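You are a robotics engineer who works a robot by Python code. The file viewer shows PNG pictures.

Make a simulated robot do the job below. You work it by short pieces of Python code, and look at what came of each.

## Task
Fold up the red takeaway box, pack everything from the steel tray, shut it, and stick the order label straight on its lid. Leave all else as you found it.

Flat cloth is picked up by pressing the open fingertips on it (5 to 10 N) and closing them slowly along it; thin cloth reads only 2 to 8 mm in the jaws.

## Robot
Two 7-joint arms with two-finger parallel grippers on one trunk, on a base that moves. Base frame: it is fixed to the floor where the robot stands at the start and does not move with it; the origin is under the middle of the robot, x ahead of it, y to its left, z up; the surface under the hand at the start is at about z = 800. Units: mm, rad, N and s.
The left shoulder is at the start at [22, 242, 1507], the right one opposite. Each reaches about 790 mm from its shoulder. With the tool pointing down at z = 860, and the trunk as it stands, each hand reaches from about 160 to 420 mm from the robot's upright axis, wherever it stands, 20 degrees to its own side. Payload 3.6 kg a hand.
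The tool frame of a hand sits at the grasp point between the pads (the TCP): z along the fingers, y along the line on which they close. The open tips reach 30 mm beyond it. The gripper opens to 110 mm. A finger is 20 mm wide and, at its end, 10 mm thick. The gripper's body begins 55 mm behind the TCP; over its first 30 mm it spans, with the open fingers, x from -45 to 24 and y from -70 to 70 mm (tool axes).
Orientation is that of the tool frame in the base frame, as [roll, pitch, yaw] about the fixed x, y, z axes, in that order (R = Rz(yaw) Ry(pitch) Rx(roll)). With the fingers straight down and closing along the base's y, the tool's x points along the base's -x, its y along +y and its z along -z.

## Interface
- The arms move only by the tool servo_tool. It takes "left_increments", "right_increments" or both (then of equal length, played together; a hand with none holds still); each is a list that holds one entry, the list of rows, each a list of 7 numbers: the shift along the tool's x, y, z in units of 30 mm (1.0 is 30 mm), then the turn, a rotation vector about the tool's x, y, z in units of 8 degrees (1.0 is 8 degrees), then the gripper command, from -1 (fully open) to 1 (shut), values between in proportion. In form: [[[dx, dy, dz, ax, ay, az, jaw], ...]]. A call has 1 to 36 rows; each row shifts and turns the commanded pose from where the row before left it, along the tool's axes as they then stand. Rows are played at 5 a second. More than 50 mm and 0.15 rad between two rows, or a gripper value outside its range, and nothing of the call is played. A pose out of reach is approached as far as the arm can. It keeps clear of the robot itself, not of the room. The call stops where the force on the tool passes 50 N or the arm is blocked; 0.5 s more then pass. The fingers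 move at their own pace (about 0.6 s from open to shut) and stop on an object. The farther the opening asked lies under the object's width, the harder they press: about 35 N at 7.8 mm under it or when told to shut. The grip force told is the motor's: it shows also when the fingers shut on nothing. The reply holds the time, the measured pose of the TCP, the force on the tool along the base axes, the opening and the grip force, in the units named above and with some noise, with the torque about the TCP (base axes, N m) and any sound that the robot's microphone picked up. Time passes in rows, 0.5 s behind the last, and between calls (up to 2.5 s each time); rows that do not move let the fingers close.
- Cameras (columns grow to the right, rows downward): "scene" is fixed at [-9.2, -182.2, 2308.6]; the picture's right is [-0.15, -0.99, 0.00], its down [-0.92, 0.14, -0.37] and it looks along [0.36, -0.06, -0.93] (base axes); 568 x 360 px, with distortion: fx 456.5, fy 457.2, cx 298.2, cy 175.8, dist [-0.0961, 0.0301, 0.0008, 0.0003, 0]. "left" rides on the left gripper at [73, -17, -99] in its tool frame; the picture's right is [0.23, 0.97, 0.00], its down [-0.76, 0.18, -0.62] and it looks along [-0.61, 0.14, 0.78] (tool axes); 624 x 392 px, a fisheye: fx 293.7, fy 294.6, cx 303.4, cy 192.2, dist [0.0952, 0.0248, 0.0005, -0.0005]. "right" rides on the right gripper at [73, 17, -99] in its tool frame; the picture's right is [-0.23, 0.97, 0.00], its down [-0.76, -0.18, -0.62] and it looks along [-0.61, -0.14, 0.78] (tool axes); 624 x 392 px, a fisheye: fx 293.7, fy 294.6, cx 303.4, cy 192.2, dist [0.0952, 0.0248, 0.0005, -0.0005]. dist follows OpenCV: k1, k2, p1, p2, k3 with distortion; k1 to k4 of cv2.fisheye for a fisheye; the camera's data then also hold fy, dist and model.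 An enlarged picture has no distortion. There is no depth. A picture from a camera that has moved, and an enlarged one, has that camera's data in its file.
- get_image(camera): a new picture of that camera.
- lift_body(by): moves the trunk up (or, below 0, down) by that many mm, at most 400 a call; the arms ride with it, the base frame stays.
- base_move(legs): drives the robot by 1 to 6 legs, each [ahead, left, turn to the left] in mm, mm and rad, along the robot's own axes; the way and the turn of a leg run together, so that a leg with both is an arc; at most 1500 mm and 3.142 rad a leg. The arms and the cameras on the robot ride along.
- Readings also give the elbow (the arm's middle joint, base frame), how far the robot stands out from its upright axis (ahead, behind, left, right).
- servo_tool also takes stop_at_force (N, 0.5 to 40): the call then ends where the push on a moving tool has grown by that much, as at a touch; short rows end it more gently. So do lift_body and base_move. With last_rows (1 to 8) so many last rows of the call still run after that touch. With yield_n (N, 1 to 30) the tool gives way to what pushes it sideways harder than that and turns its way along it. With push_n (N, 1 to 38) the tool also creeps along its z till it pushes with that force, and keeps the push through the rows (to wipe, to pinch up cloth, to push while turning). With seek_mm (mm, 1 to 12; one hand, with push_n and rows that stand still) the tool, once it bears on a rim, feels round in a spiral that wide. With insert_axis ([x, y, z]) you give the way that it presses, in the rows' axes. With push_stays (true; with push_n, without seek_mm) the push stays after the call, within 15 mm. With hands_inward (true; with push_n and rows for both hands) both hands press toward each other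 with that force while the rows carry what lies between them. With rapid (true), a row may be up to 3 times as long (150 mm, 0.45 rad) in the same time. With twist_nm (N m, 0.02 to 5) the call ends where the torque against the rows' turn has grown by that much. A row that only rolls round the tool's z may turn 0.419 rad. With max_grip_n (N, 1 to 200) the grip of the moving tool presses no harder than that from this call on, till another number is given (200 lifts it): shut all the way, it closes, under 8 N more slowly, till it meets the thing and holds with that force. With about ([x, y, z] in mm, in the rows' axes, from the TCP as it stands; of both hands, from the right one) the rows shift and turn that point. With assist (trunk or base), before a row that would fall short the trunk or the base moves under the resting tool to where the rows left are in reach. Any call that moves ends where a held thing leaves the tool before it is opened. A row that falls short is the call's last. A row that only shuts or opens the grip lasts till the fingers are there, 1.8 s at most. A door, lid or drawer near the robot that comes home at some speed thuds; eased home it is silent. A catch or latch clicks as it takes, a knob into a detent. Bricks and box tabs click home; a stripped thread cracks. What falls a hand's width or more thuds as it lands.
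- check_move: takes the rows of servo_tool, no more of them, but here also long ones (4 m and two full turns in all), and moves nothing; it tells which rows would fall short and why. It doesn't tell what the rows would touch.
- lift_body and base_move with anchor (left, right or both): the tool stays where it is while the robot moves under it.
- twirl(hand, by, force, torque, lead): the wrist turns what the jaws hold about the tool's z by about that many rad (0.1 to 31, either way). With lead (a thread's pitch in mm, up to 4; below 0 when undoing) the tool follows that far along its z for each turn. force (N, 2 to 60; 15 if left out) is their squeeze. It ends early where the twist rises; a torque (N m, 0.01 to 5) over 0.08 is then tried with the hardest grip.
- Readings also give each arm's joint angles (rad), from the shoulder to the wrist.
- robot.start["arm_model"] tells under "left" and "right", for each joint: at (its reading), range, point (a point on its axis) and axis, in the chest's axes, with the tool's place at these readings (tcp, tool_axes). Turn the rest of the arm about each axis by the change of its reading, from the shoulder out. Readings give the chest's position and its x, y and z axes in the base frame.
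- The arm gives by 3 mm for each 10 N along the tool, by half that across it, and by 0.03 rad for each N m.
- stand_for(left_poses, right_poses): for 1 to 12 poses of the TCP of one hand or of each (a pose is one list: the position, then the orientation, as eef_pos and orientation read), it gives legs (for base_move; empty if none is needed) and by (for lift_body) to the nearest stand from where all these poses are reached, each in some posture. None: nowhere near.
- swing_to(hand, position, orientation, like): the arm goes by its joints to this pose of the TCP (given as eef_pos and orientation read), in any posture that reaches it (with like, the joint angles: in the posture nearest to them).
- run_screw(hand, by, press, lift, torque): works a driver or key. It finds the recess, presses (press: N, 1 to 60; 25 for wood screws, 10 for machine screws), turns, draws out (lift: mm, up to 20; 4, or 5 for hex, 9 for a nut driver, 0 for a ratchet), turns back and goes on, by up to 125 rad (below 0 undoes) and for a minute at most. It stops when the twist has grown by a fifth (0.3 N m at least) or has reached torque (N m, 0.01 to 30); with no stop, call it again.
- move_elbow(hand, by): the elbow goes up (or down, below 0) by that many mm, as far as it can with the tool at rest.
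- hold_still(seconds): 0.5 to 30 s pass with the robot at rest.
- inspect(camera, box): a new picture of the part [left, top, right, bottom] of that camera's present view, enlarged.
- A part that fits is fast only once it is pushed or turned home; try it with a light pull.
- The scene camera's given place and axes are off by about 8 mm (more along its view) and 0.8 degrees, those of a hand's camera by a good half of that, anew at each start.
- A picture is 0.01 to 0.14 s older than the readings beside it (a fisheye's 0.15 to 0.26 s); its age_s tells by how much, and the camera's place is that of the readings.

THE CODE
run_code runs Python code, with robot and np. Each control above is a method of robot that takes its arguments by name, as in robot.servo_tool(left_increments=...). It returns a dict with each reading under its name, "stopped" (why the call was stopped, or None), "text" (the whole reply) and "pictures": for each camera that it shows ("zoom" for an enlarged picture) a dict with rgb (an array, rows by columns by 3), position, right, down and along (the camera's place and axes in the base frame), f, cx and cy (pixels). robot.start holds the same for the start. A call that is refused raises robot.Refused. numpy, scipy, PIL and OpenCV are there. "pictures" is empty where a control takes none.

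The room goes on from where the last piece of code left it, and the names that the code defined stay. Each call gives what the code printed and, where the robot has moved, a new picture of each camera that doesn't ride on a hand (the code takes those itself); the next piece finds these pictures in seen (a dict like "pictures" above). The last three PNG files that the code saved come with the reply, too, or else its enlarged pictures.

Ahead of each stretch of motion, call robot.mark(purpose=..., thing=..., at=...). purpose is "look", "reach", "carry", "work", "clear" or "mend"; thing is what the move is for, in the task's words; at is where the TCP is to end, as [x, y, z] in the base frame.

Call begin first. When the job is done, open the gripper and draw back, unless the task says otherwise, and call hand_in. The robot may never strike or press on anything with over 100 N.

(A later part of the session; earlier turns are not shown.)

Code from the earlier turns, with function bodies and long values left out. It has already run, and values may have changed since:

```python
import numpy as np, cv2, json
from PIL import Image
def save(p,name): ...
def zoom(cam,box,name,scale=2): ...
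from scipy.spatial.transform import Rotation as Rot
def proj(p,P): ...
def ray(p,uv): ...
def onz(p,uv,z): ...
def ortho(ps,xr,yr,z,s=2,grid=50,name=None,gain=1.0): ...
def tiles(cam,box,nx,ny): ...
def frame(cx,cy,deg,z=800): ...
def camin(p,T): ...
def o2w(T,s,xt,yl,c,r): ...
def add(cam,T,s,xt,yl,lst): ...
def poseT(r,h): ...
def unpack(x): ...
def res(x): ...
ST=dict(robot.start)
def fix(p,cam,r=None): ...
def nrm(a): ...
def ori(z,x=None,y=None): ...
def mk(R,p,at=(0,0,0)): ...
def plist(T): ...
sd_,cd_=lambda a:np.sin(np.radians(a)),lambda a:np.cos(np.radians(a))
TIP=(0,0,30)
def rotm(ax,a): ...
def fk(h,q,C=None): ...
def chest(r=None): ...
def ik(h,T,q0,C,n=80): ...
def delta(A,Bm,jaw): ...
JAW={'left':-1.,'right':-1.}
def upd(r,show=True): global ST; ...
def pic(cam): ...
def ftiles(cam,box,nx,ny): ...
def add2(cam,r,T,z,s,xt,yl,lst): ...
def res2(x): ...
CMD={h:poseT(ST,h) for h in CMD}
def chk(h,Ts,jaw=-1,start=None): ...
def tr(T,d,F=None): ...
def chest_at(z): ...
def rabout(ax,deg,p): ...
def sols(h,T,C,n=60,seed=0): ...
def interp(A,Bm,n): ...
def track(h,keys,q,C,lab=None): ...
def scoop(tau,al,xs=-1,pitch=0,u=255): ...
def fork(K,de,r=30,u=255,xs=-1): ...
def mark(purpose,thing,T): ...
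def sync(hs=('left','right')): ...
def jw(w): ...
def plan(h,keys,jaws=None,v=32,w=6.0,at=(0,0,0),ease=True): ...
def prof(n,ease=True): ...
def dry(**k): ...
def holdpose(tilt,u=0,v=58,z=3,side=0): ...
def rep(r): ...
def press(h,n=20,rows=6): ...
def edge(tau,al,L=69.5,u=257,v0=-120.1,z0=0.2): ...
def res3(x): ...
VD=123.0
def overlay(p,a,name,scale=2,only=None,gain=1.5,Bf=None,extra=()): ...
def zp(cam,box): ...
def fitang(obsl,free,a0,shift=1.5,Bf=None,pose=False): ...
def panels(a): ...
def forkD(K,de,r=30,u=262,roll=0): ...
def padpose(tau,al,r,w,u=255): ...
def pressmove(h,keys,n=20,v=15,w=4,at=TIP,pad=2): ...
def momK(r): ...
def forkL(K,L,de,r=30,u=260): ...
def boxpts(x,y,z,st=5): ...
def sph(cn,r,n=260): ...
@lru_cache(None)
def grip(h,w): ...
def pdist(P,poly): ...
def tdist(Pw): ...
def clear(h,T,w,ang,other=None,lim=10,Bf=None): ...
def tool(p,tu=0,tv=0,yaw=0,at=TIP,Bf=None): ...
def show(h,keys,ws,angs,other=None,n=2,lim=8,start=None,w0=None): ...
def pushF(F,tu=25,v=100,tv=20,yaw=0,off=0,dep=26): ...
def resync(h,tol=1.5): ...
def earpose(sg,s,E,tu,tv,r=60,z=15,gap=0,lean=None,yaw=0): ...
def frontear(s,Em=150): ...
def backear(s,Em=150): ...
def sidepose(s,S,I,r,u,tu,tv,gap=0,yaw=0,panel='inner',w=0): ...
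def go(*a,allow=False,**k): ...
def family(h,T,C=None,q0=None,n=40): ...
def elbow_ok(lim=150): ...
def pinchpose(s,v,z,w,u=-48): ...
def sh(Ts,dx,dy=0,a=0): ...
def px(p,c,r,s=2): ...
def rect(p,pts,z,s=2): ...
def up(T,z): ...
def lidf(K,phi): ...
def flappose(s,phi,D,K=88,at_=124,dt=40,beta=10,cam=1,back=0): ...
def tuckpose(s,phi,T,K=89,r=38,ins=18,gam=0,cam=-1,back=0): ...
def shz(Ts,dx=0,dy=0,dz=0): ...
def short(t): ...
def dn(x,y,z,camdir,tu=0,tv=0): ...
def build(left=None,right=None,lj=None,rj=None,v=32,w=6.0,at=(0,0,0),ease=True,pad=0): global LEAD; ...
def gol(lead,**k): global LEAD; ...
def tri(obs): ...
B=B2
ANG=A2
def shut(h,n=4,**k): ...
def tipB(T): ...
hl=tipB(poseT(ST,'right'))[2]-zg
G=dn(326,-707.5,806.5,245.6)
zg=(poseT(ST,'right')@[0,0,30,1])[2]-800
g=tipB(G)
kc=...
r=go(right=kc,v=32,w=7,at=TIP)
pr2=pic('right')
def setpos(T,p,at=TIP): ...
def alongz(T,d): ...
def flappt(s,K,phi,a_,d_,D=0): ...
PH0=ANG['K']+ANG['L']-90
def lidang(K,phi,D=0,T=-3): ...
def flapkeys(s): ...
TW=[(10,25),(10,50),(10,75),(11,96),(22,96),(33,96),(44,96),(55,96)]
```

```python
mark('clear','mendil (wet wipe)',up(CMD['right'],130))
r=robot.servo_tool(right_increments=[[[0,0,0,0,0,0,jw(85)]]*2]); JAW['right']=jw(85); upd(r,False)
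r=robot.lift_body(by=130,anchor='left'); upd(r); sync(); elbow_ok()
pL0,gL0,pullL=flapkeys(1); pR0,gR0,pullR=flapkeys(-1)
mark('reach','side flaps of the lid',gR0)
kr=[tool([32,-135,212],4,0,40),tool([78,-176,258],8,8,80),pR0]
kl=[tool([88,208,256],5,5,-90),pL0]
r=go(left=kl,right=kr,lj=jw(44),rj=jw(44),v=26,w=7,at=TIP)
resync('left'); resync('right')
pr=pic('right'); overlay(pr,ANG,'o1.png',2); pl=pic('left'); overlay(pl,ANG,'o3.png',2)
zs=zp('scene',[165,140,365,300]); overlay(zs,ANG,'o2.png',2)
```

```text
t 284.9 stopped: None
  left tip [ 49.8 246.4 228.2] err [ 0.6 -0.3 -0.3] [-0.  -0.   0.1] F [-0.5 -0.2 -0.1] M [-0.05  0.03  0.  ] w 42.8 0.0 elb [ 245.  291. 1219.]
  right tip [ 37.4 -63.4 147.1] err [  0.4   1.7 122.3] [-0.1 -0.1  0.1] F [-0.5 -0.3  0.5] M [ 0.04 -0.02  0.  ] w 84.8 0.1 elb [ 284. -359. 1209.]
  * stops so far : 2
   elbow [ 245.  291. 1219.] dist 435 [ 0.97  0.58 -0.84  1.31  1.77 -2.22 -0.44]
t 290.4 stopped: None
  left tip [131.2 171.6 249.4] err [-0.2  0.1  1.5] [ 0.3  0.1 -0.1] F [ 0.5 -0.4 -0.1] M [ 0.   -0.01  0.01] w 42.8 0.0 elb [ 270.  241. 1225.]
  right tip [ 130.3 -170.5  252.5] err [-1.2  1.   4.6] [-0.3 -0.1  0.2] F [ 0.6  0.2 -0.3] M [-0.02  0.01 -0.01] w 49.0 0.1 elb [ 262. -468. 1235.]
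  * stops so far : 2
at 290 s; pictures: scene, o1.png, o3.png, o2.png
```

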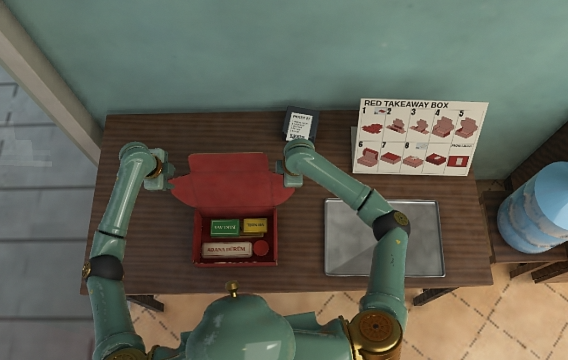

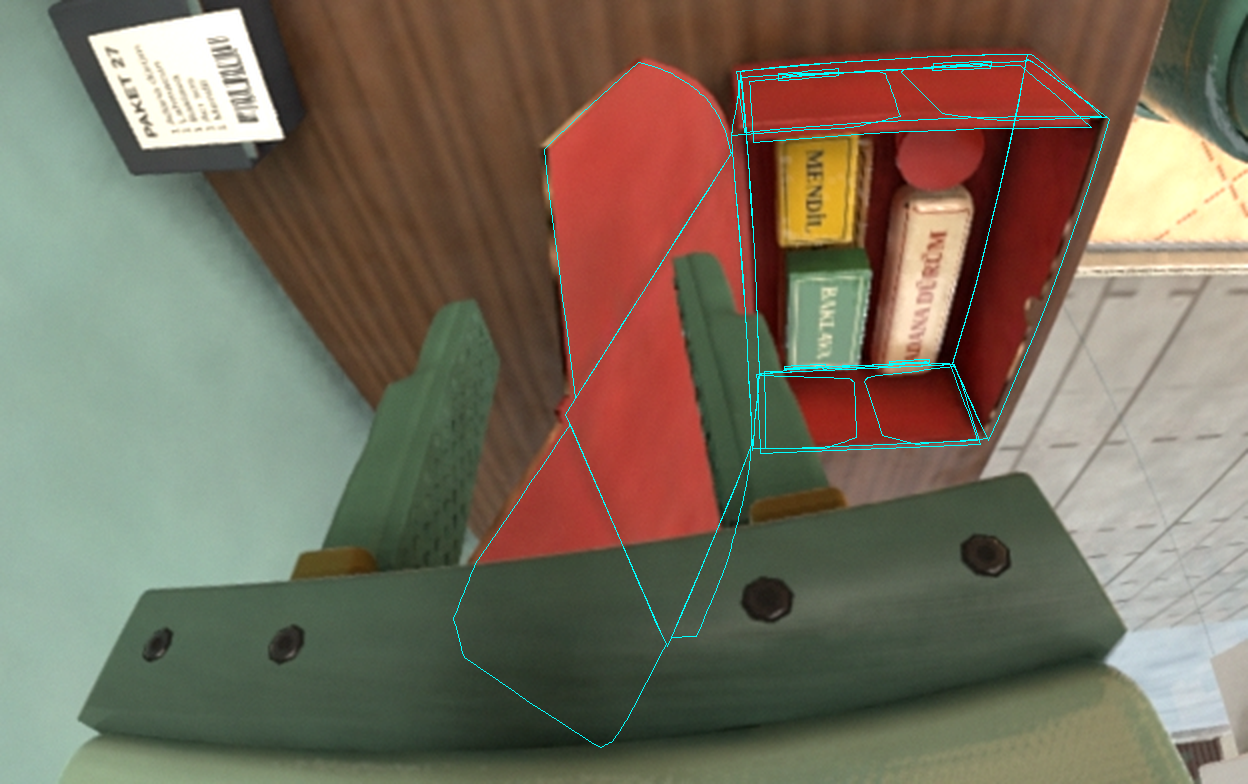

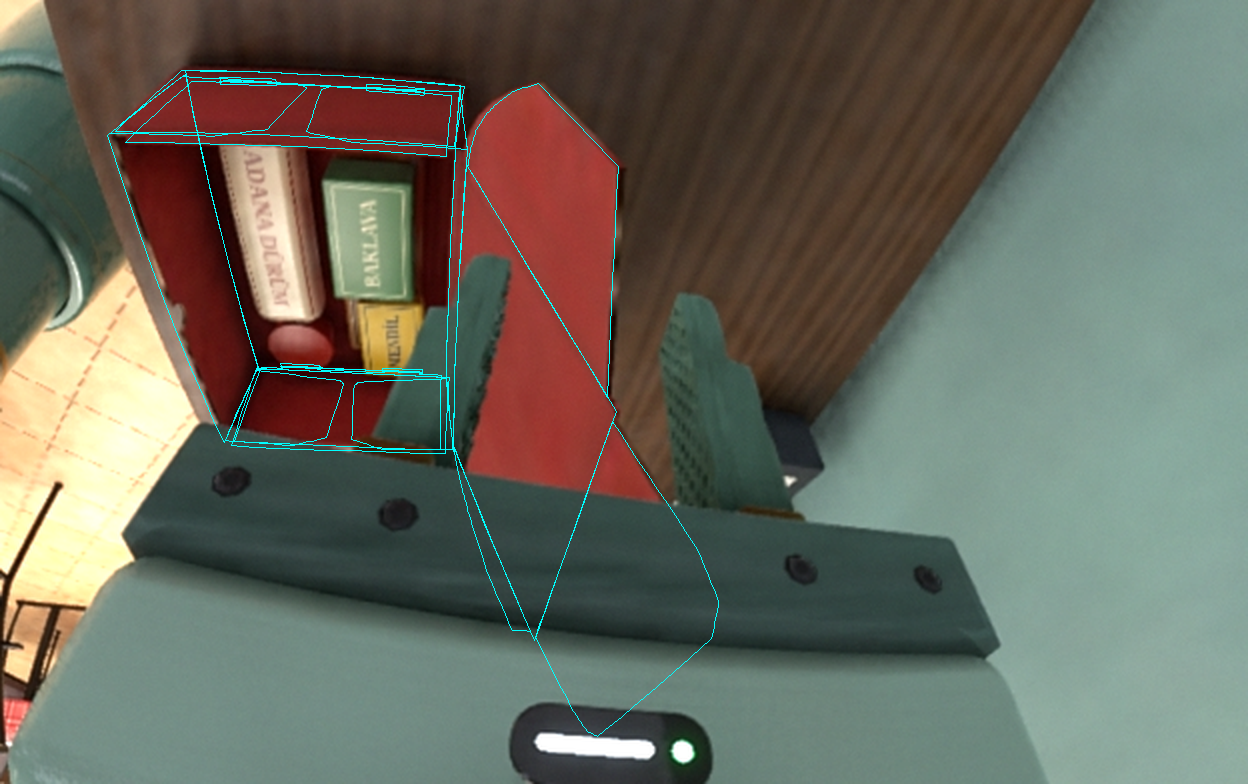

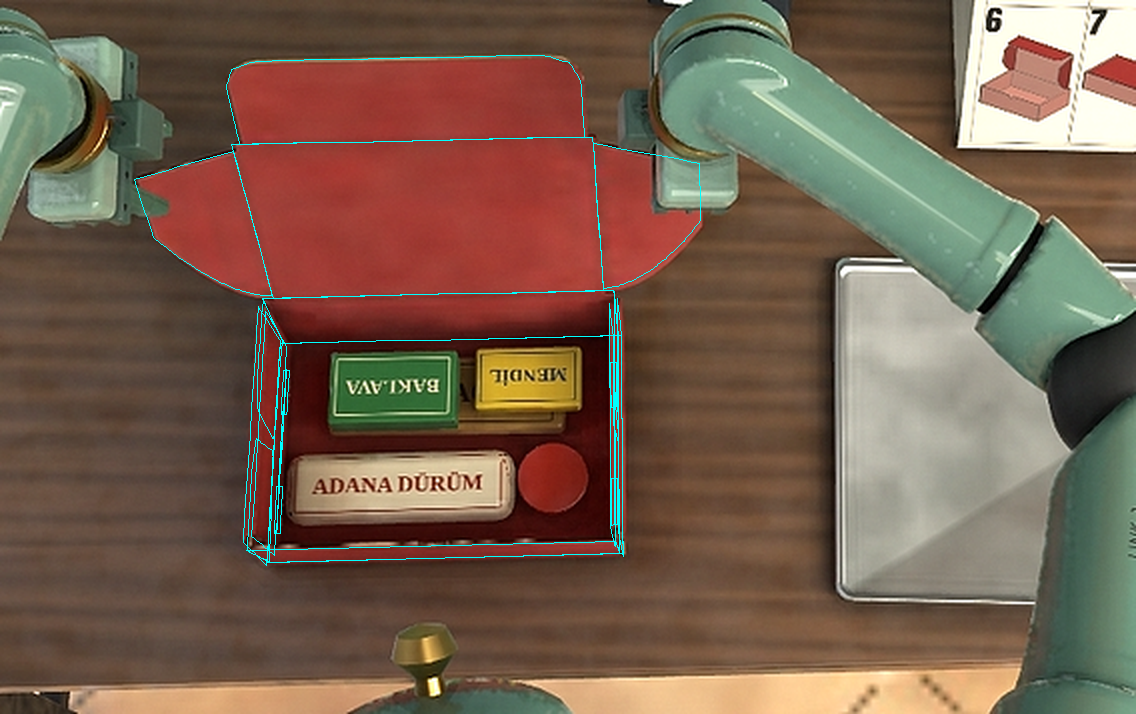

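```python
LABr=zp('right',[15,0,165,100]); Image.fromarray(LABr['rgb']).resize((1248,1248),Image.LANCZOS).save('o2.png')
mark('work','side flaps of the lid',pullR[-1])
r=go(left=[gL0]+pullL,right=[gR0]+pullR,lj=[jw(44),jw(34),jw(20),jw(8)],rj=[jw(46),jw(34),jw(20),jw(8)],v=14,w=5,at=TIP,max_grip_n=10)
r=robot.servo_tool(left_increments=[[[0,0,0,0,0,0,1.0]]*2],right_increments=[[[0,0,0,0,0,0,1.0]]*2],max_grip_n=10); JAW['left']=JAW['right']=1.0; upd(r)
A=lidang(88,10)
pr=pic('right'); overlay(pr,A,'o1.png',2); pl=pic('left'); overlay(pl,A,'o3.png',2)
```

```text
t 293.1 stopped: None
  left tip [ 66.2 163.7 206.4] err [-0.7  0.5 -0.5] [ 0.3 -0.1  0.1] F [0.  0.5 0. ] M [0.01 0.   0.01] w 21.8 0.8 elb [ 222.  283. 1184.]
  right tip [  67.9 -164.   205.7] err [ 1.  -0.9 -1.2] [-0.3 -0.2 -0. ] F [-0.1 -0.1  0.5] M [ 0.04  0.03 -0.02] w 25.6 0.2 elb [ 235. -486. 1205.]
  * stops so far : 2
t 295.2 stopped: None
  left tip [ 66.4 163.5 207.7] err [-0.6  0.5  0.8] [-0.1 -0.2  0.2] F [1.1 2.9 1.5] M [-0.05 -0.07  0.04] w 2.4 14.0 elb [ 224.  284. 1184.]
  right tip [  66.2 -163.4  206.8] err [-0.8 -0.3 -0.1] [-0.2 -0.2 -0.2] F [-0.1 -1.2  0.9] M [ 0.04 -0.04 -0.01] w 2.1 11.6 elb [ 237. -486. 1206.]
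  * left_mean force : [1.3, 0.56, 0.26]
  * right_mean force : [-0.23, -0.27, 0.65]
  * stops so far : 2
at 295 s; pictures: scene, o2.png, o1.png, o3.png
```

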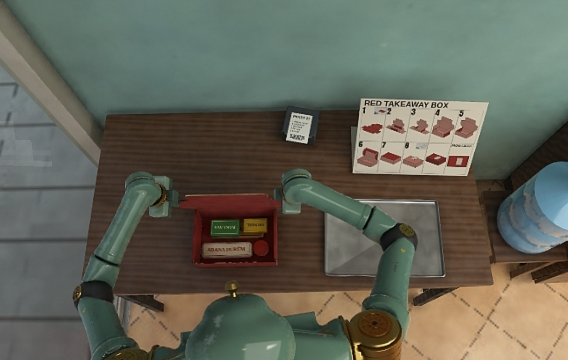

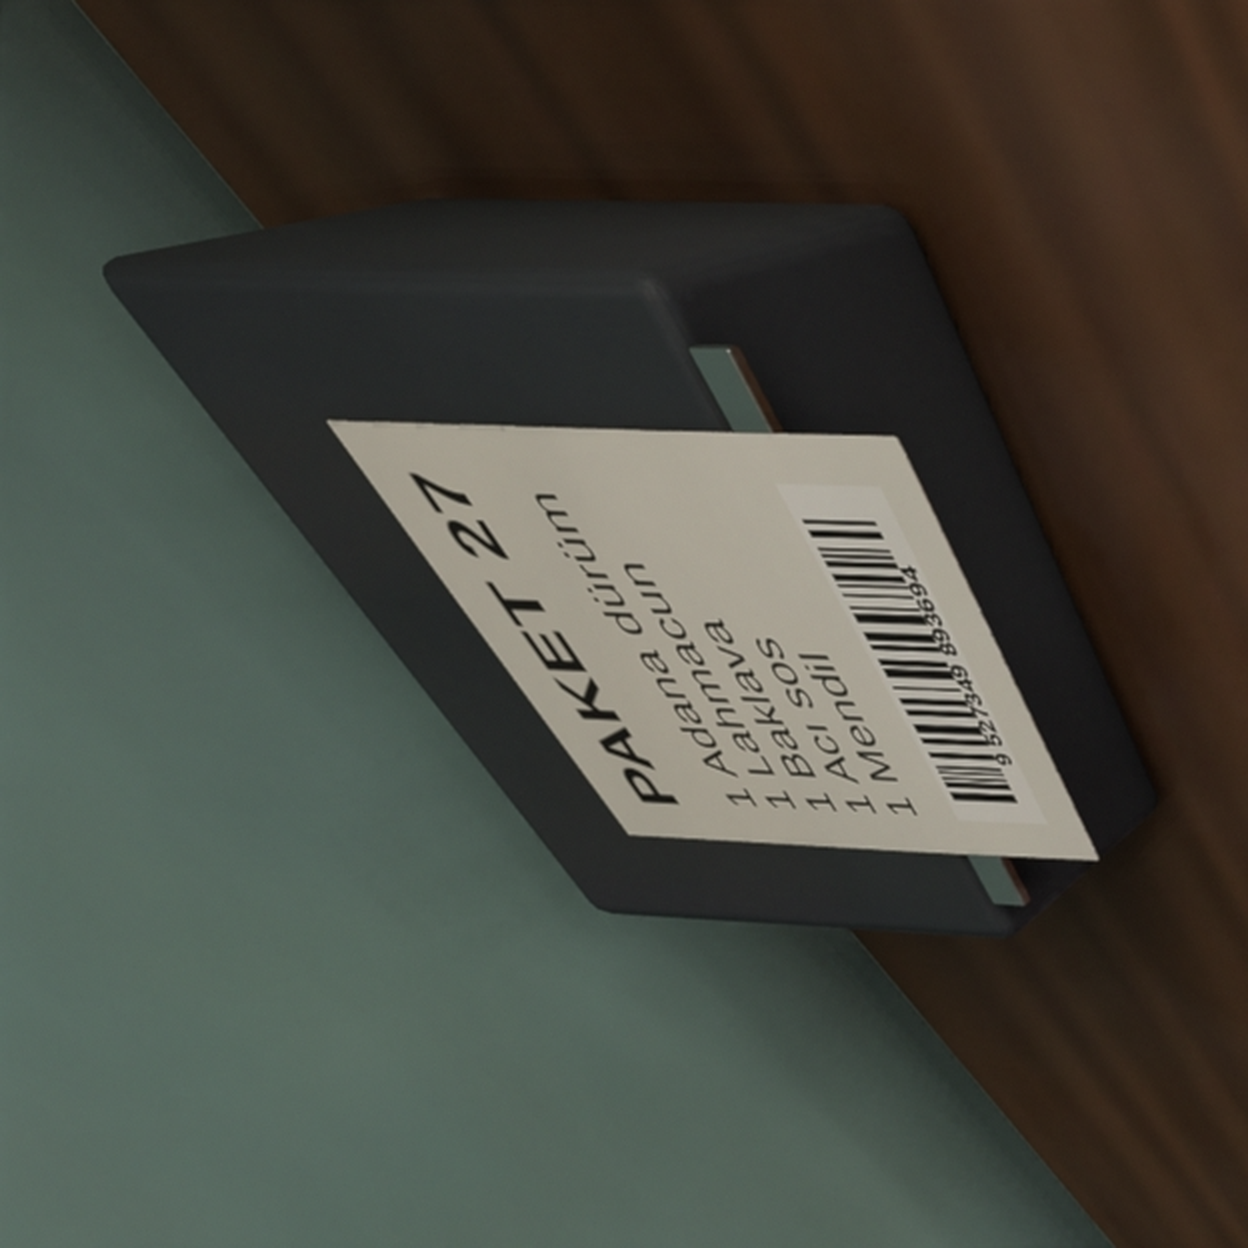

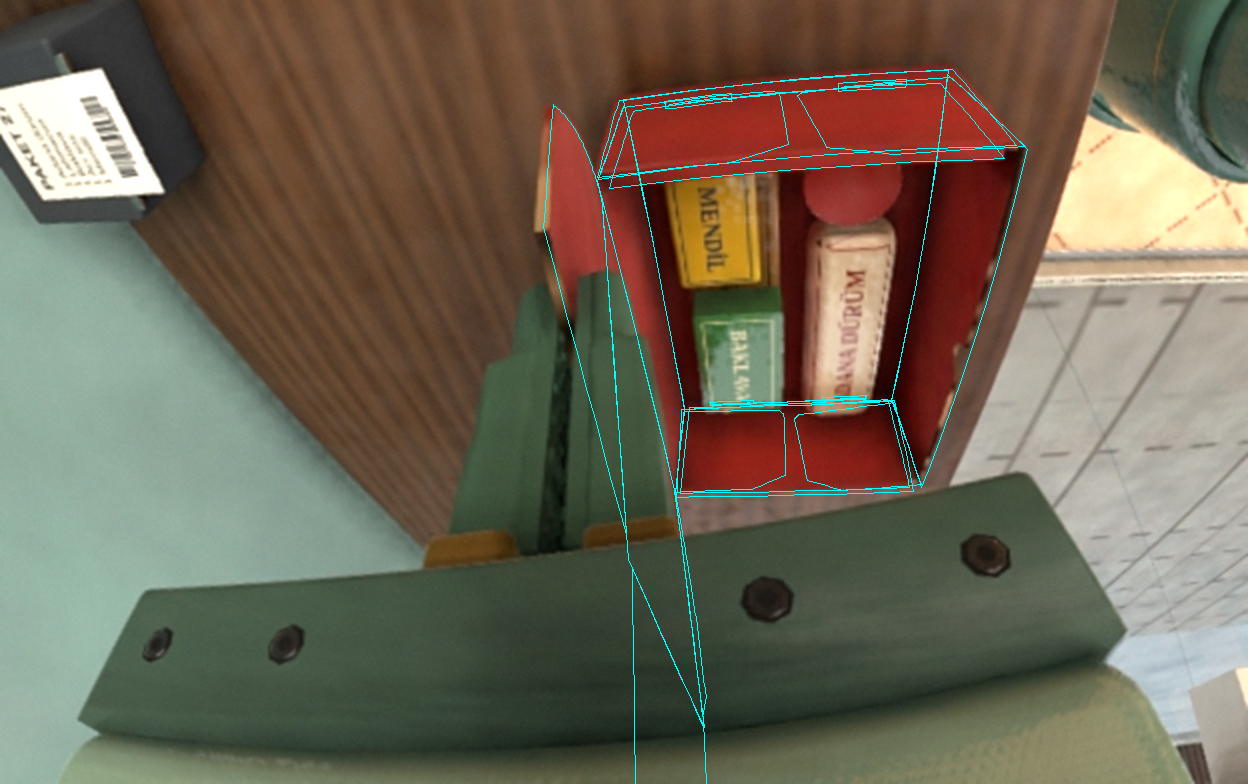

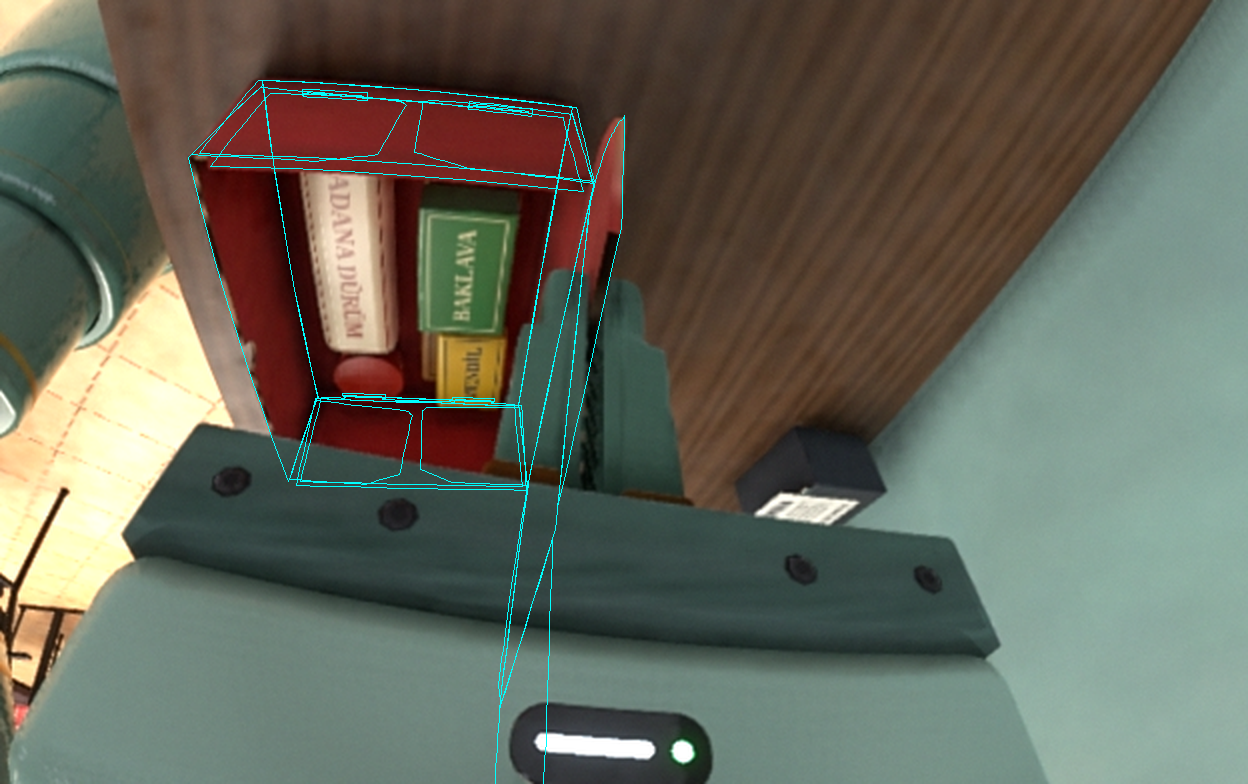

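```python
LABs=zp('scene',[275,100,325,150]); LABr2=zp('right',[0,0,120,125])
TW1=[(10,16),(10,32),(10,48),(10,64),(10,80),(11,96),(18,96),(26,96),(34,96)]
mark('work','side flaps of the lid',flappose(-1,55,96))
r=go(left=[flappose(1,p,D) for p,D in TW1],right=[flappose(-1,p,D) for p,D in TW1],v=12,w=6,at=TIP)
A=lidang(88,34,96)
pr=pic('right'); overlay(pr,A,'o1.png',2); pl=pic('left'); overlay(pl,A,'o3.png',2)
zs=zp('scene',[165,140,365,300]); overlay(zs,A,'o2.png',2)
```

```text
t 300.4 stopped: None
  left tip [-15.4 117.6 165.6] err [-1.8 -1.   0.1] [-0.  -0.7 -0.6] F [ 0.2 -1.7  2.6] M [ 0.18 -0.27 -0.12] w 2.4 14.0 elb [  81.  305. 1108.]
  right tip [ -13.9 -119.5  166.1] err [-0.2 -0.7  0.6] [-0.3 -0.4  0.4] F [-1.2  3.1  3.7] M [-0.09 -0.26  0.18] w 2.4 9.9 elb [ 182. -433. 1120.]
  * stops so far : 2
at 300 s; pictures: scene, o1.png, o3.png, o2.png
```

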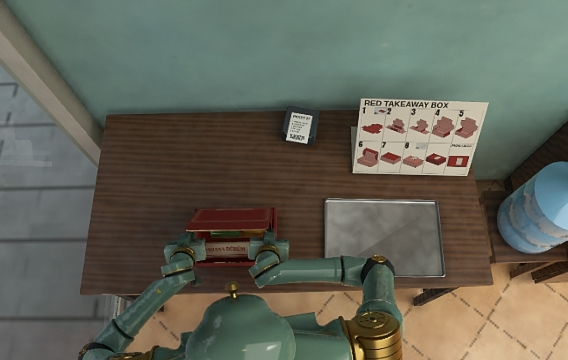

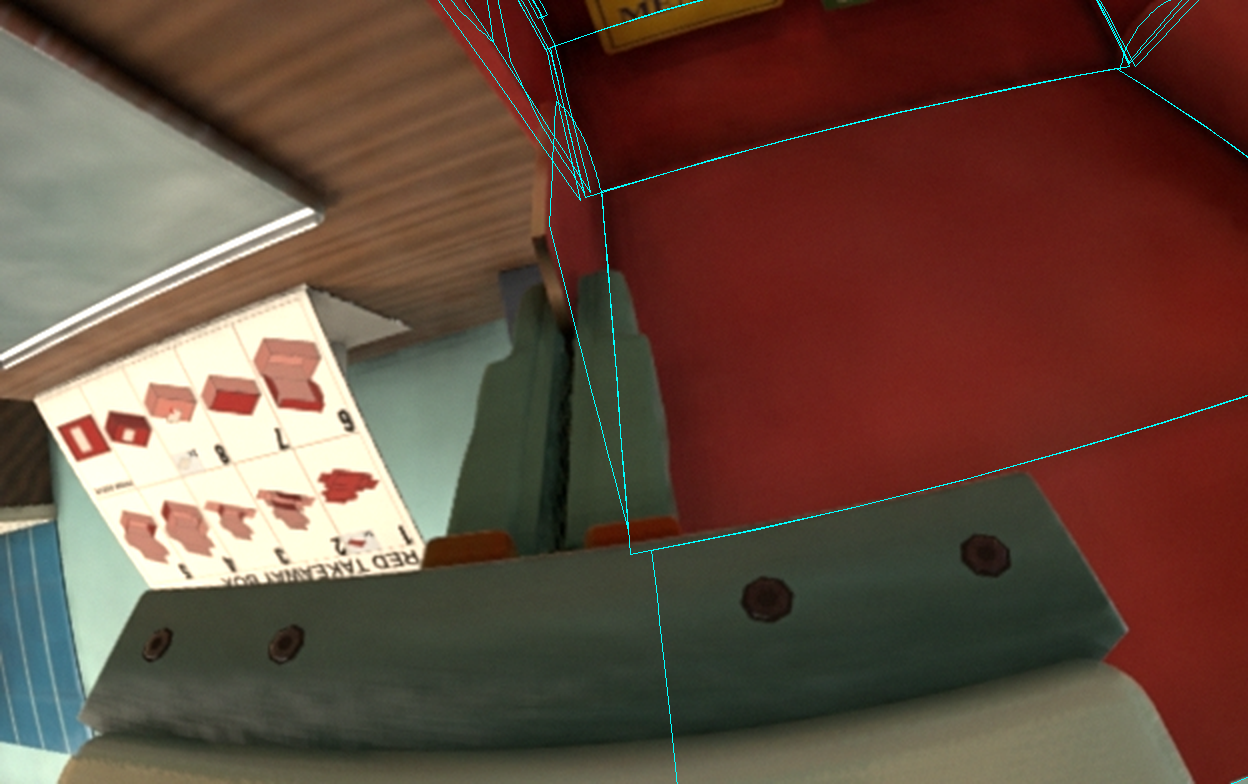

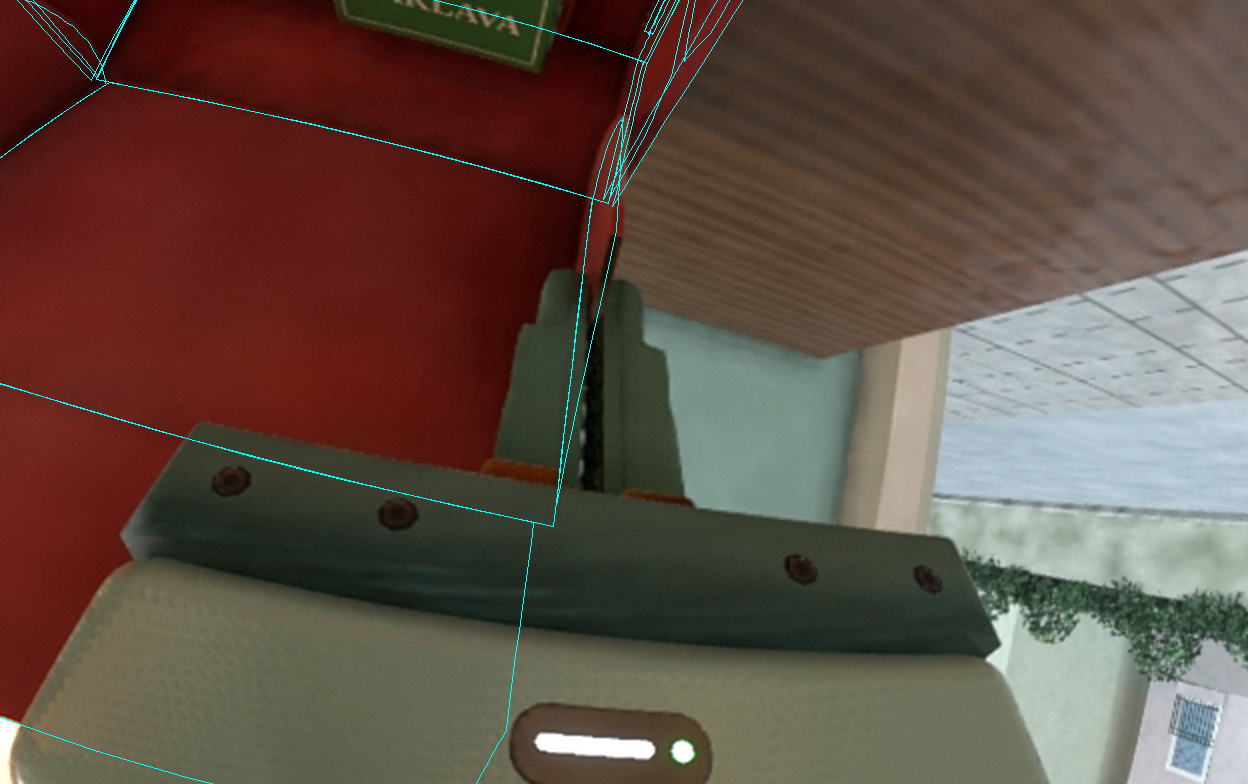

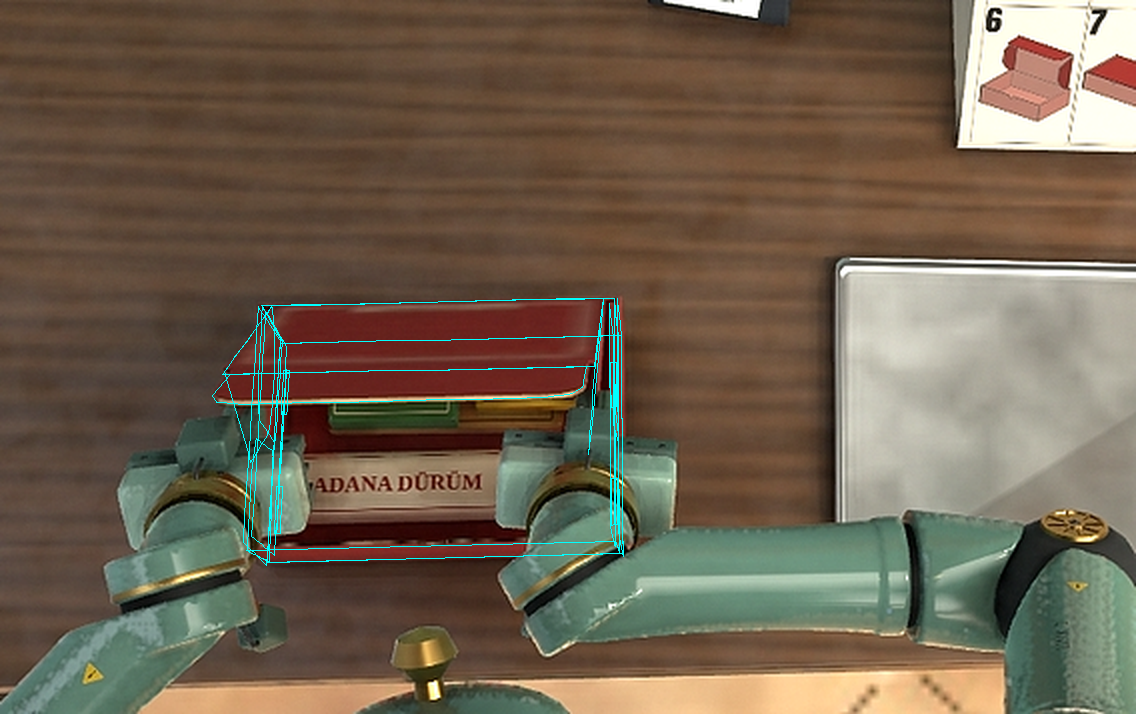

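```python
for cam,box,n in(('right',[230,20,330,130],'o1.png'),('left',[265,20,365,130],'o3.png')):
    z=zp(cam,box); Image.fromarray(np.clip(z['rgb']*2.0,0,255).astype(np.uint8)).resize((1000,1000),Image.LANCZOS).save(n)
```

```text
at 300 s; pictures: o1.png, o3.png
```

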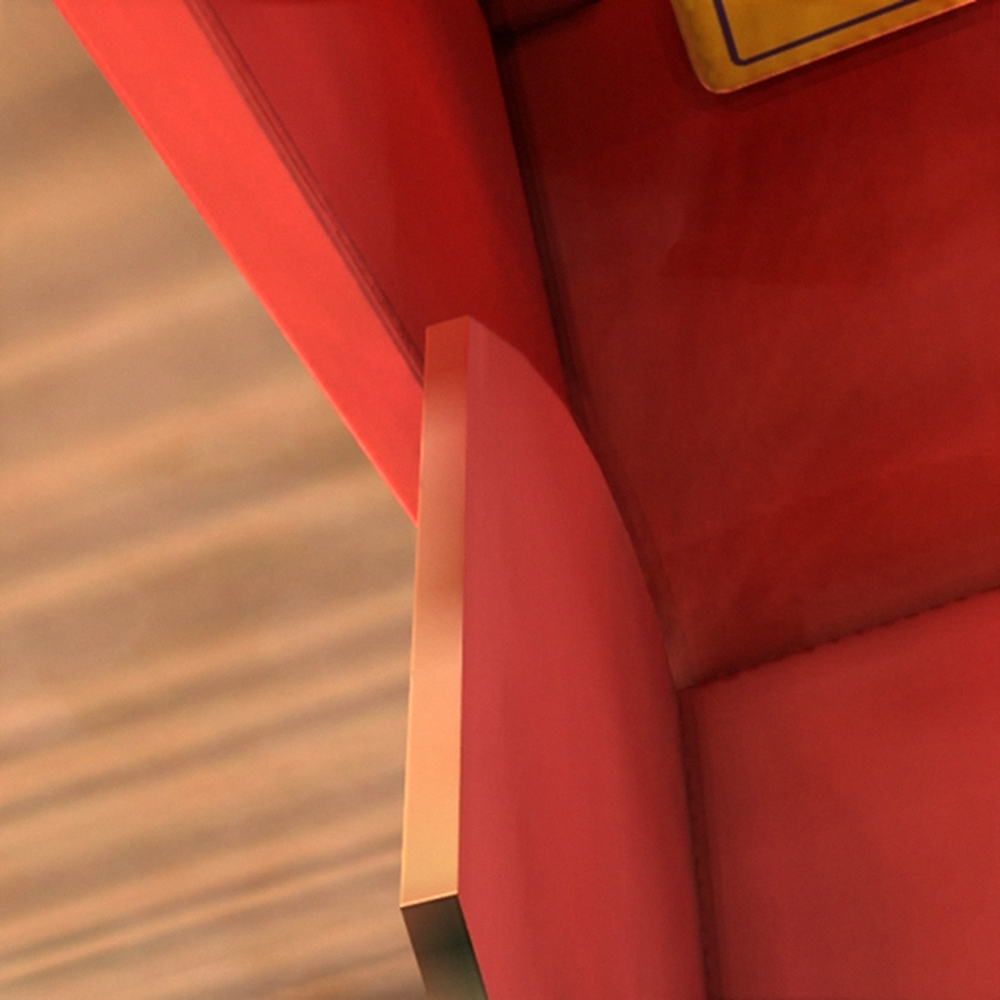

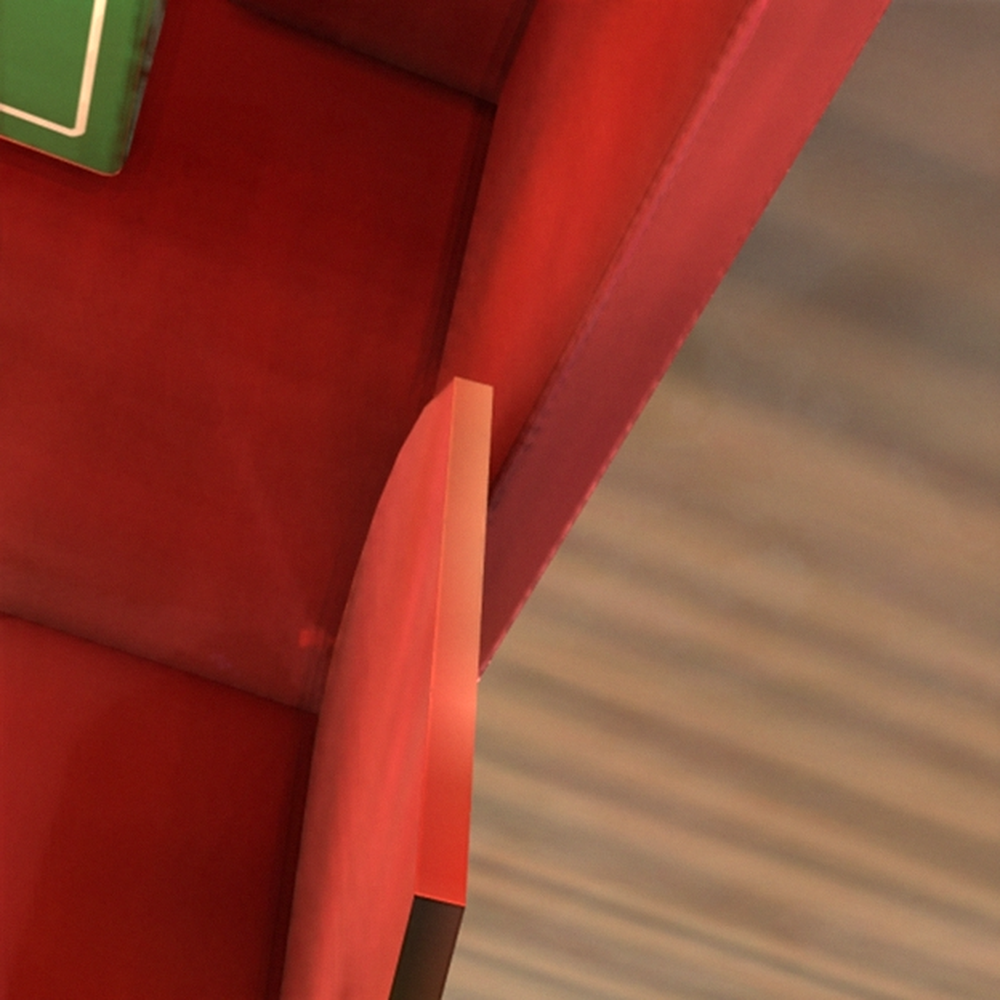

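```python
TW2=[(41,96),(48,95.5),(55,95)]
r=go(left=[flappose(1,p,D) for p,D in TW2],right=[flappose(-1,p,D) for p,D in TW2],v=11,w=5,at=TIP,pad=2)
A=lidang(88,55,95)
pr=pic('right'); overlay(pr,A,'o1.png',2); pl=pic('left'); overlay(pl,A,'o3.png',2)
zs=zp('scene',[165,170,365,330]); overlay(zs,A,'o2.png',2)
```

```text
t 302.3 stopped: None
  left tip [-35.6 119.4 124.2] err [ 0.3 -0.2  0.7] [ 0.2 -0.5 -0. ] F [ 1.8 -2.2 -0.9] M [ 0.12 -0.26 -0.11] w 2.3 14.4 elb [  13.  299. 1098.]
  right tip [ -35.7 -120.5  123.8] err [ 0.1 -1.   0.3] [-0.3 -0.6  0.1] F [1.5 1.6 3.3] M [-0.13 -0.1   0.08] w 2.4 10.6 elb [ 153. -416. 1100.]
  * left_mean force : [1.33, -1.1, 0.05]
  * right_mean force : [-0.11, 1.66, 3.62]
  * stops so far : 2
at 302 s; pictures: scene, o1.png, o3.png, o2.png
```

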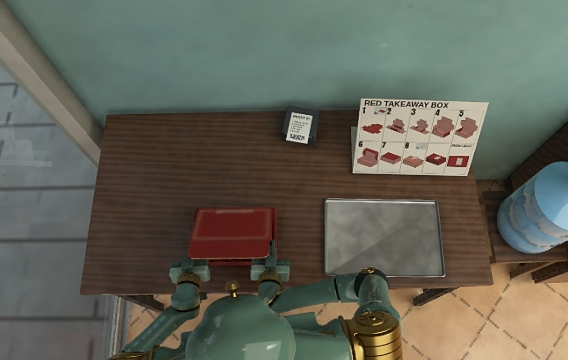

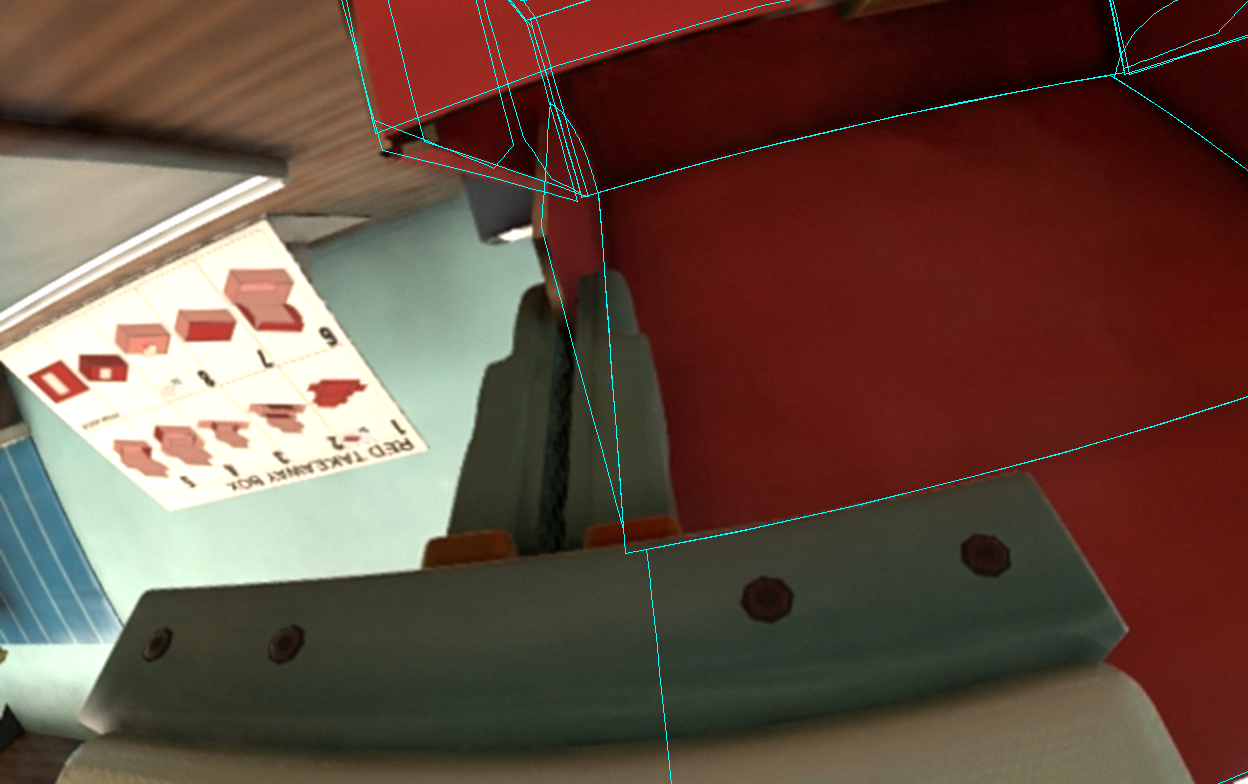

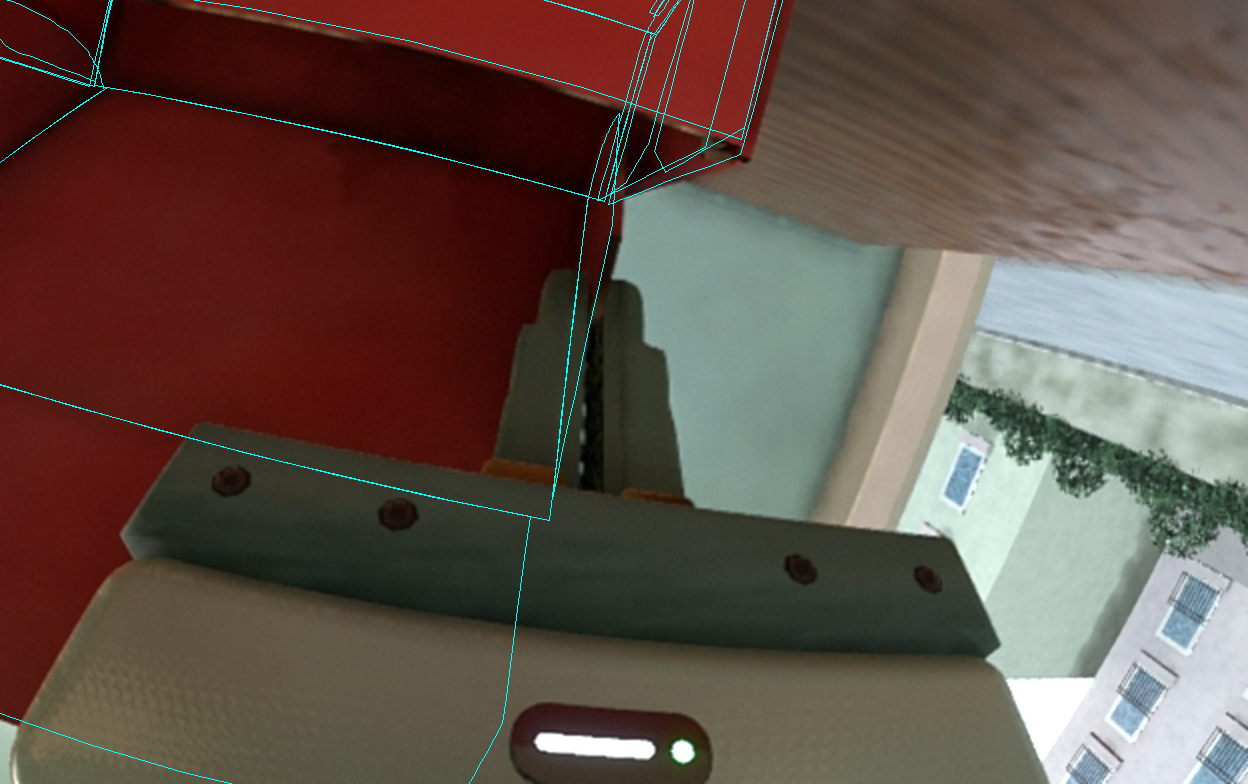

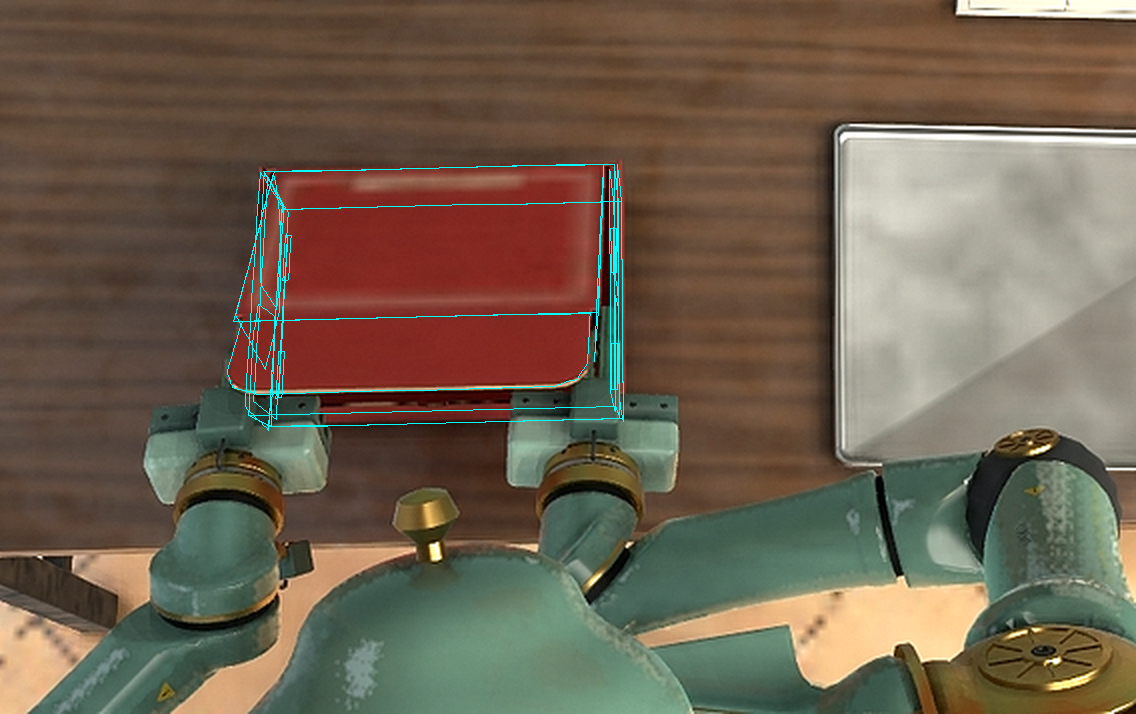

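```python
ANG=lidang(88,55,89,-3); ANG['Dl']=95
ex=alongz(CMD['right'],-38)
tk0=tuckpose(-1,55,-3,K=88,r=45,back=42); tk1=tuckpose(-1,55,-3,K=88,r=45)
Ri=interp(ex,tk0,10)
print(tipB(ex).round(),tipB(tk0).round(),np.degrees(Rot.from_matrix(tk0[:3,:3]@ex[:3,:3].T).magnitude()))
kk=[ex,setpos(Ri[1],[-74,-150,148]),setpos(Ri[4],[-80,-172,172]),setpos(Ri[7],[-86,-160,198]),tk0]
show('right',kk+[tk1],[16,18,22,26,26,26],[ANG]*6,n=3,lim=14,other=(poseT(ST,'left'),3),w0=16)
dry(right=kk,v=20,w=6.5,at=TIP)
tk=[tuckpose(-1,p,T,K=88,r=45) for p,T in[(55,0),(55,25),(55,50),(55,75),(55,101),(62,101),(69,101)]]
print(short(chk('right',kk+tk+[alongz(tk[-1],-45)])))
```

```text
[ -70. -119.  139.] [ -86. -142.  210.] 116.02146938629276
[ -47. -119.  129.] tip-dustr:1 body-tuck:13
[ -59. -119.  134.] tip-dustr:2
[ -70. -119.  139.] tip-dustr:12
[ -71. -129.  142.] tip-dustr:14
[ -72. -140.  145.] 
[ -74. -150.  148.] 
[ -75. -157.  156.] 
[ -77. -164.  164.] 
[ -80. -172.  172.] 
[ -81. -167.  181.] 
[ -84. -163.  190.] 
[ -86. -160.  198.] 
[ -86. -153.  202.] 
[ -86. -147.  206.] 
[ -86. -142.  210.] 
[ -86. -128.  210.] 
[ -86. -114.  210.] tip-tuck:11
[ -86. -100.  210.] tip-tuck:11
rows 22 every row is in reach
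OK
at 302 s; pictures: scene
```

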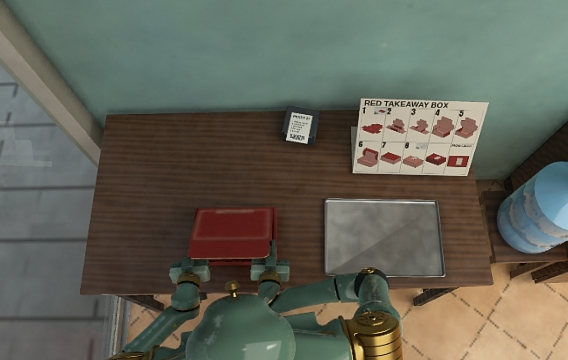

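```python
mark('reach','front flap of the lid',tk1)
r=gol((2,{'right':jw(16)}),right=kk,rj=[jw(w_) for w_ in(16,18,22,26,26)],v=20,w=6.5,at=TIP); resync('right')
pr=pic('right'); overlay(pr,ANG,'o1.png',2); pl=pic('left'); overlay(pl,ANG,'o3.png',2)
zs=zp('scene',[165,170,365,330]); overlay(zs,ANG,'o2.png',2)
print(np.round(ST['right_joint angles'],2),ST.get("right joints allow a turn about the tool's z of"))
```

```text
t 307.7 stopped: None
  left tip [-35.8 119.4 124.2] err [ 0.1 -0.3  0.9] [ 0.2 -0.3  0.3] F [ 2.2 -1.6  2.1] M [ 0.05 -0.21 -0.1 ] w 2.3 14.2 elb [  13.  299. 1098.]
  right tip [ -84.5 -143.7  208.6] err [ 1.6 -2.2 -1.1] [-0.3 -0.1  0.2] F [-0.7 -0.6  0.7] M [ 0.05  0.03 -0.01] w 25.3 0.0 elb [ 214. -549. 1251.]
  * stops so far : 2
[ 1.18  0.78 -2.3   1.64 -2.08 -1.09  2.63] [0.349, -6.109]
at 308 s; pictures: scene, o1.png, o3.png, o2.png
```

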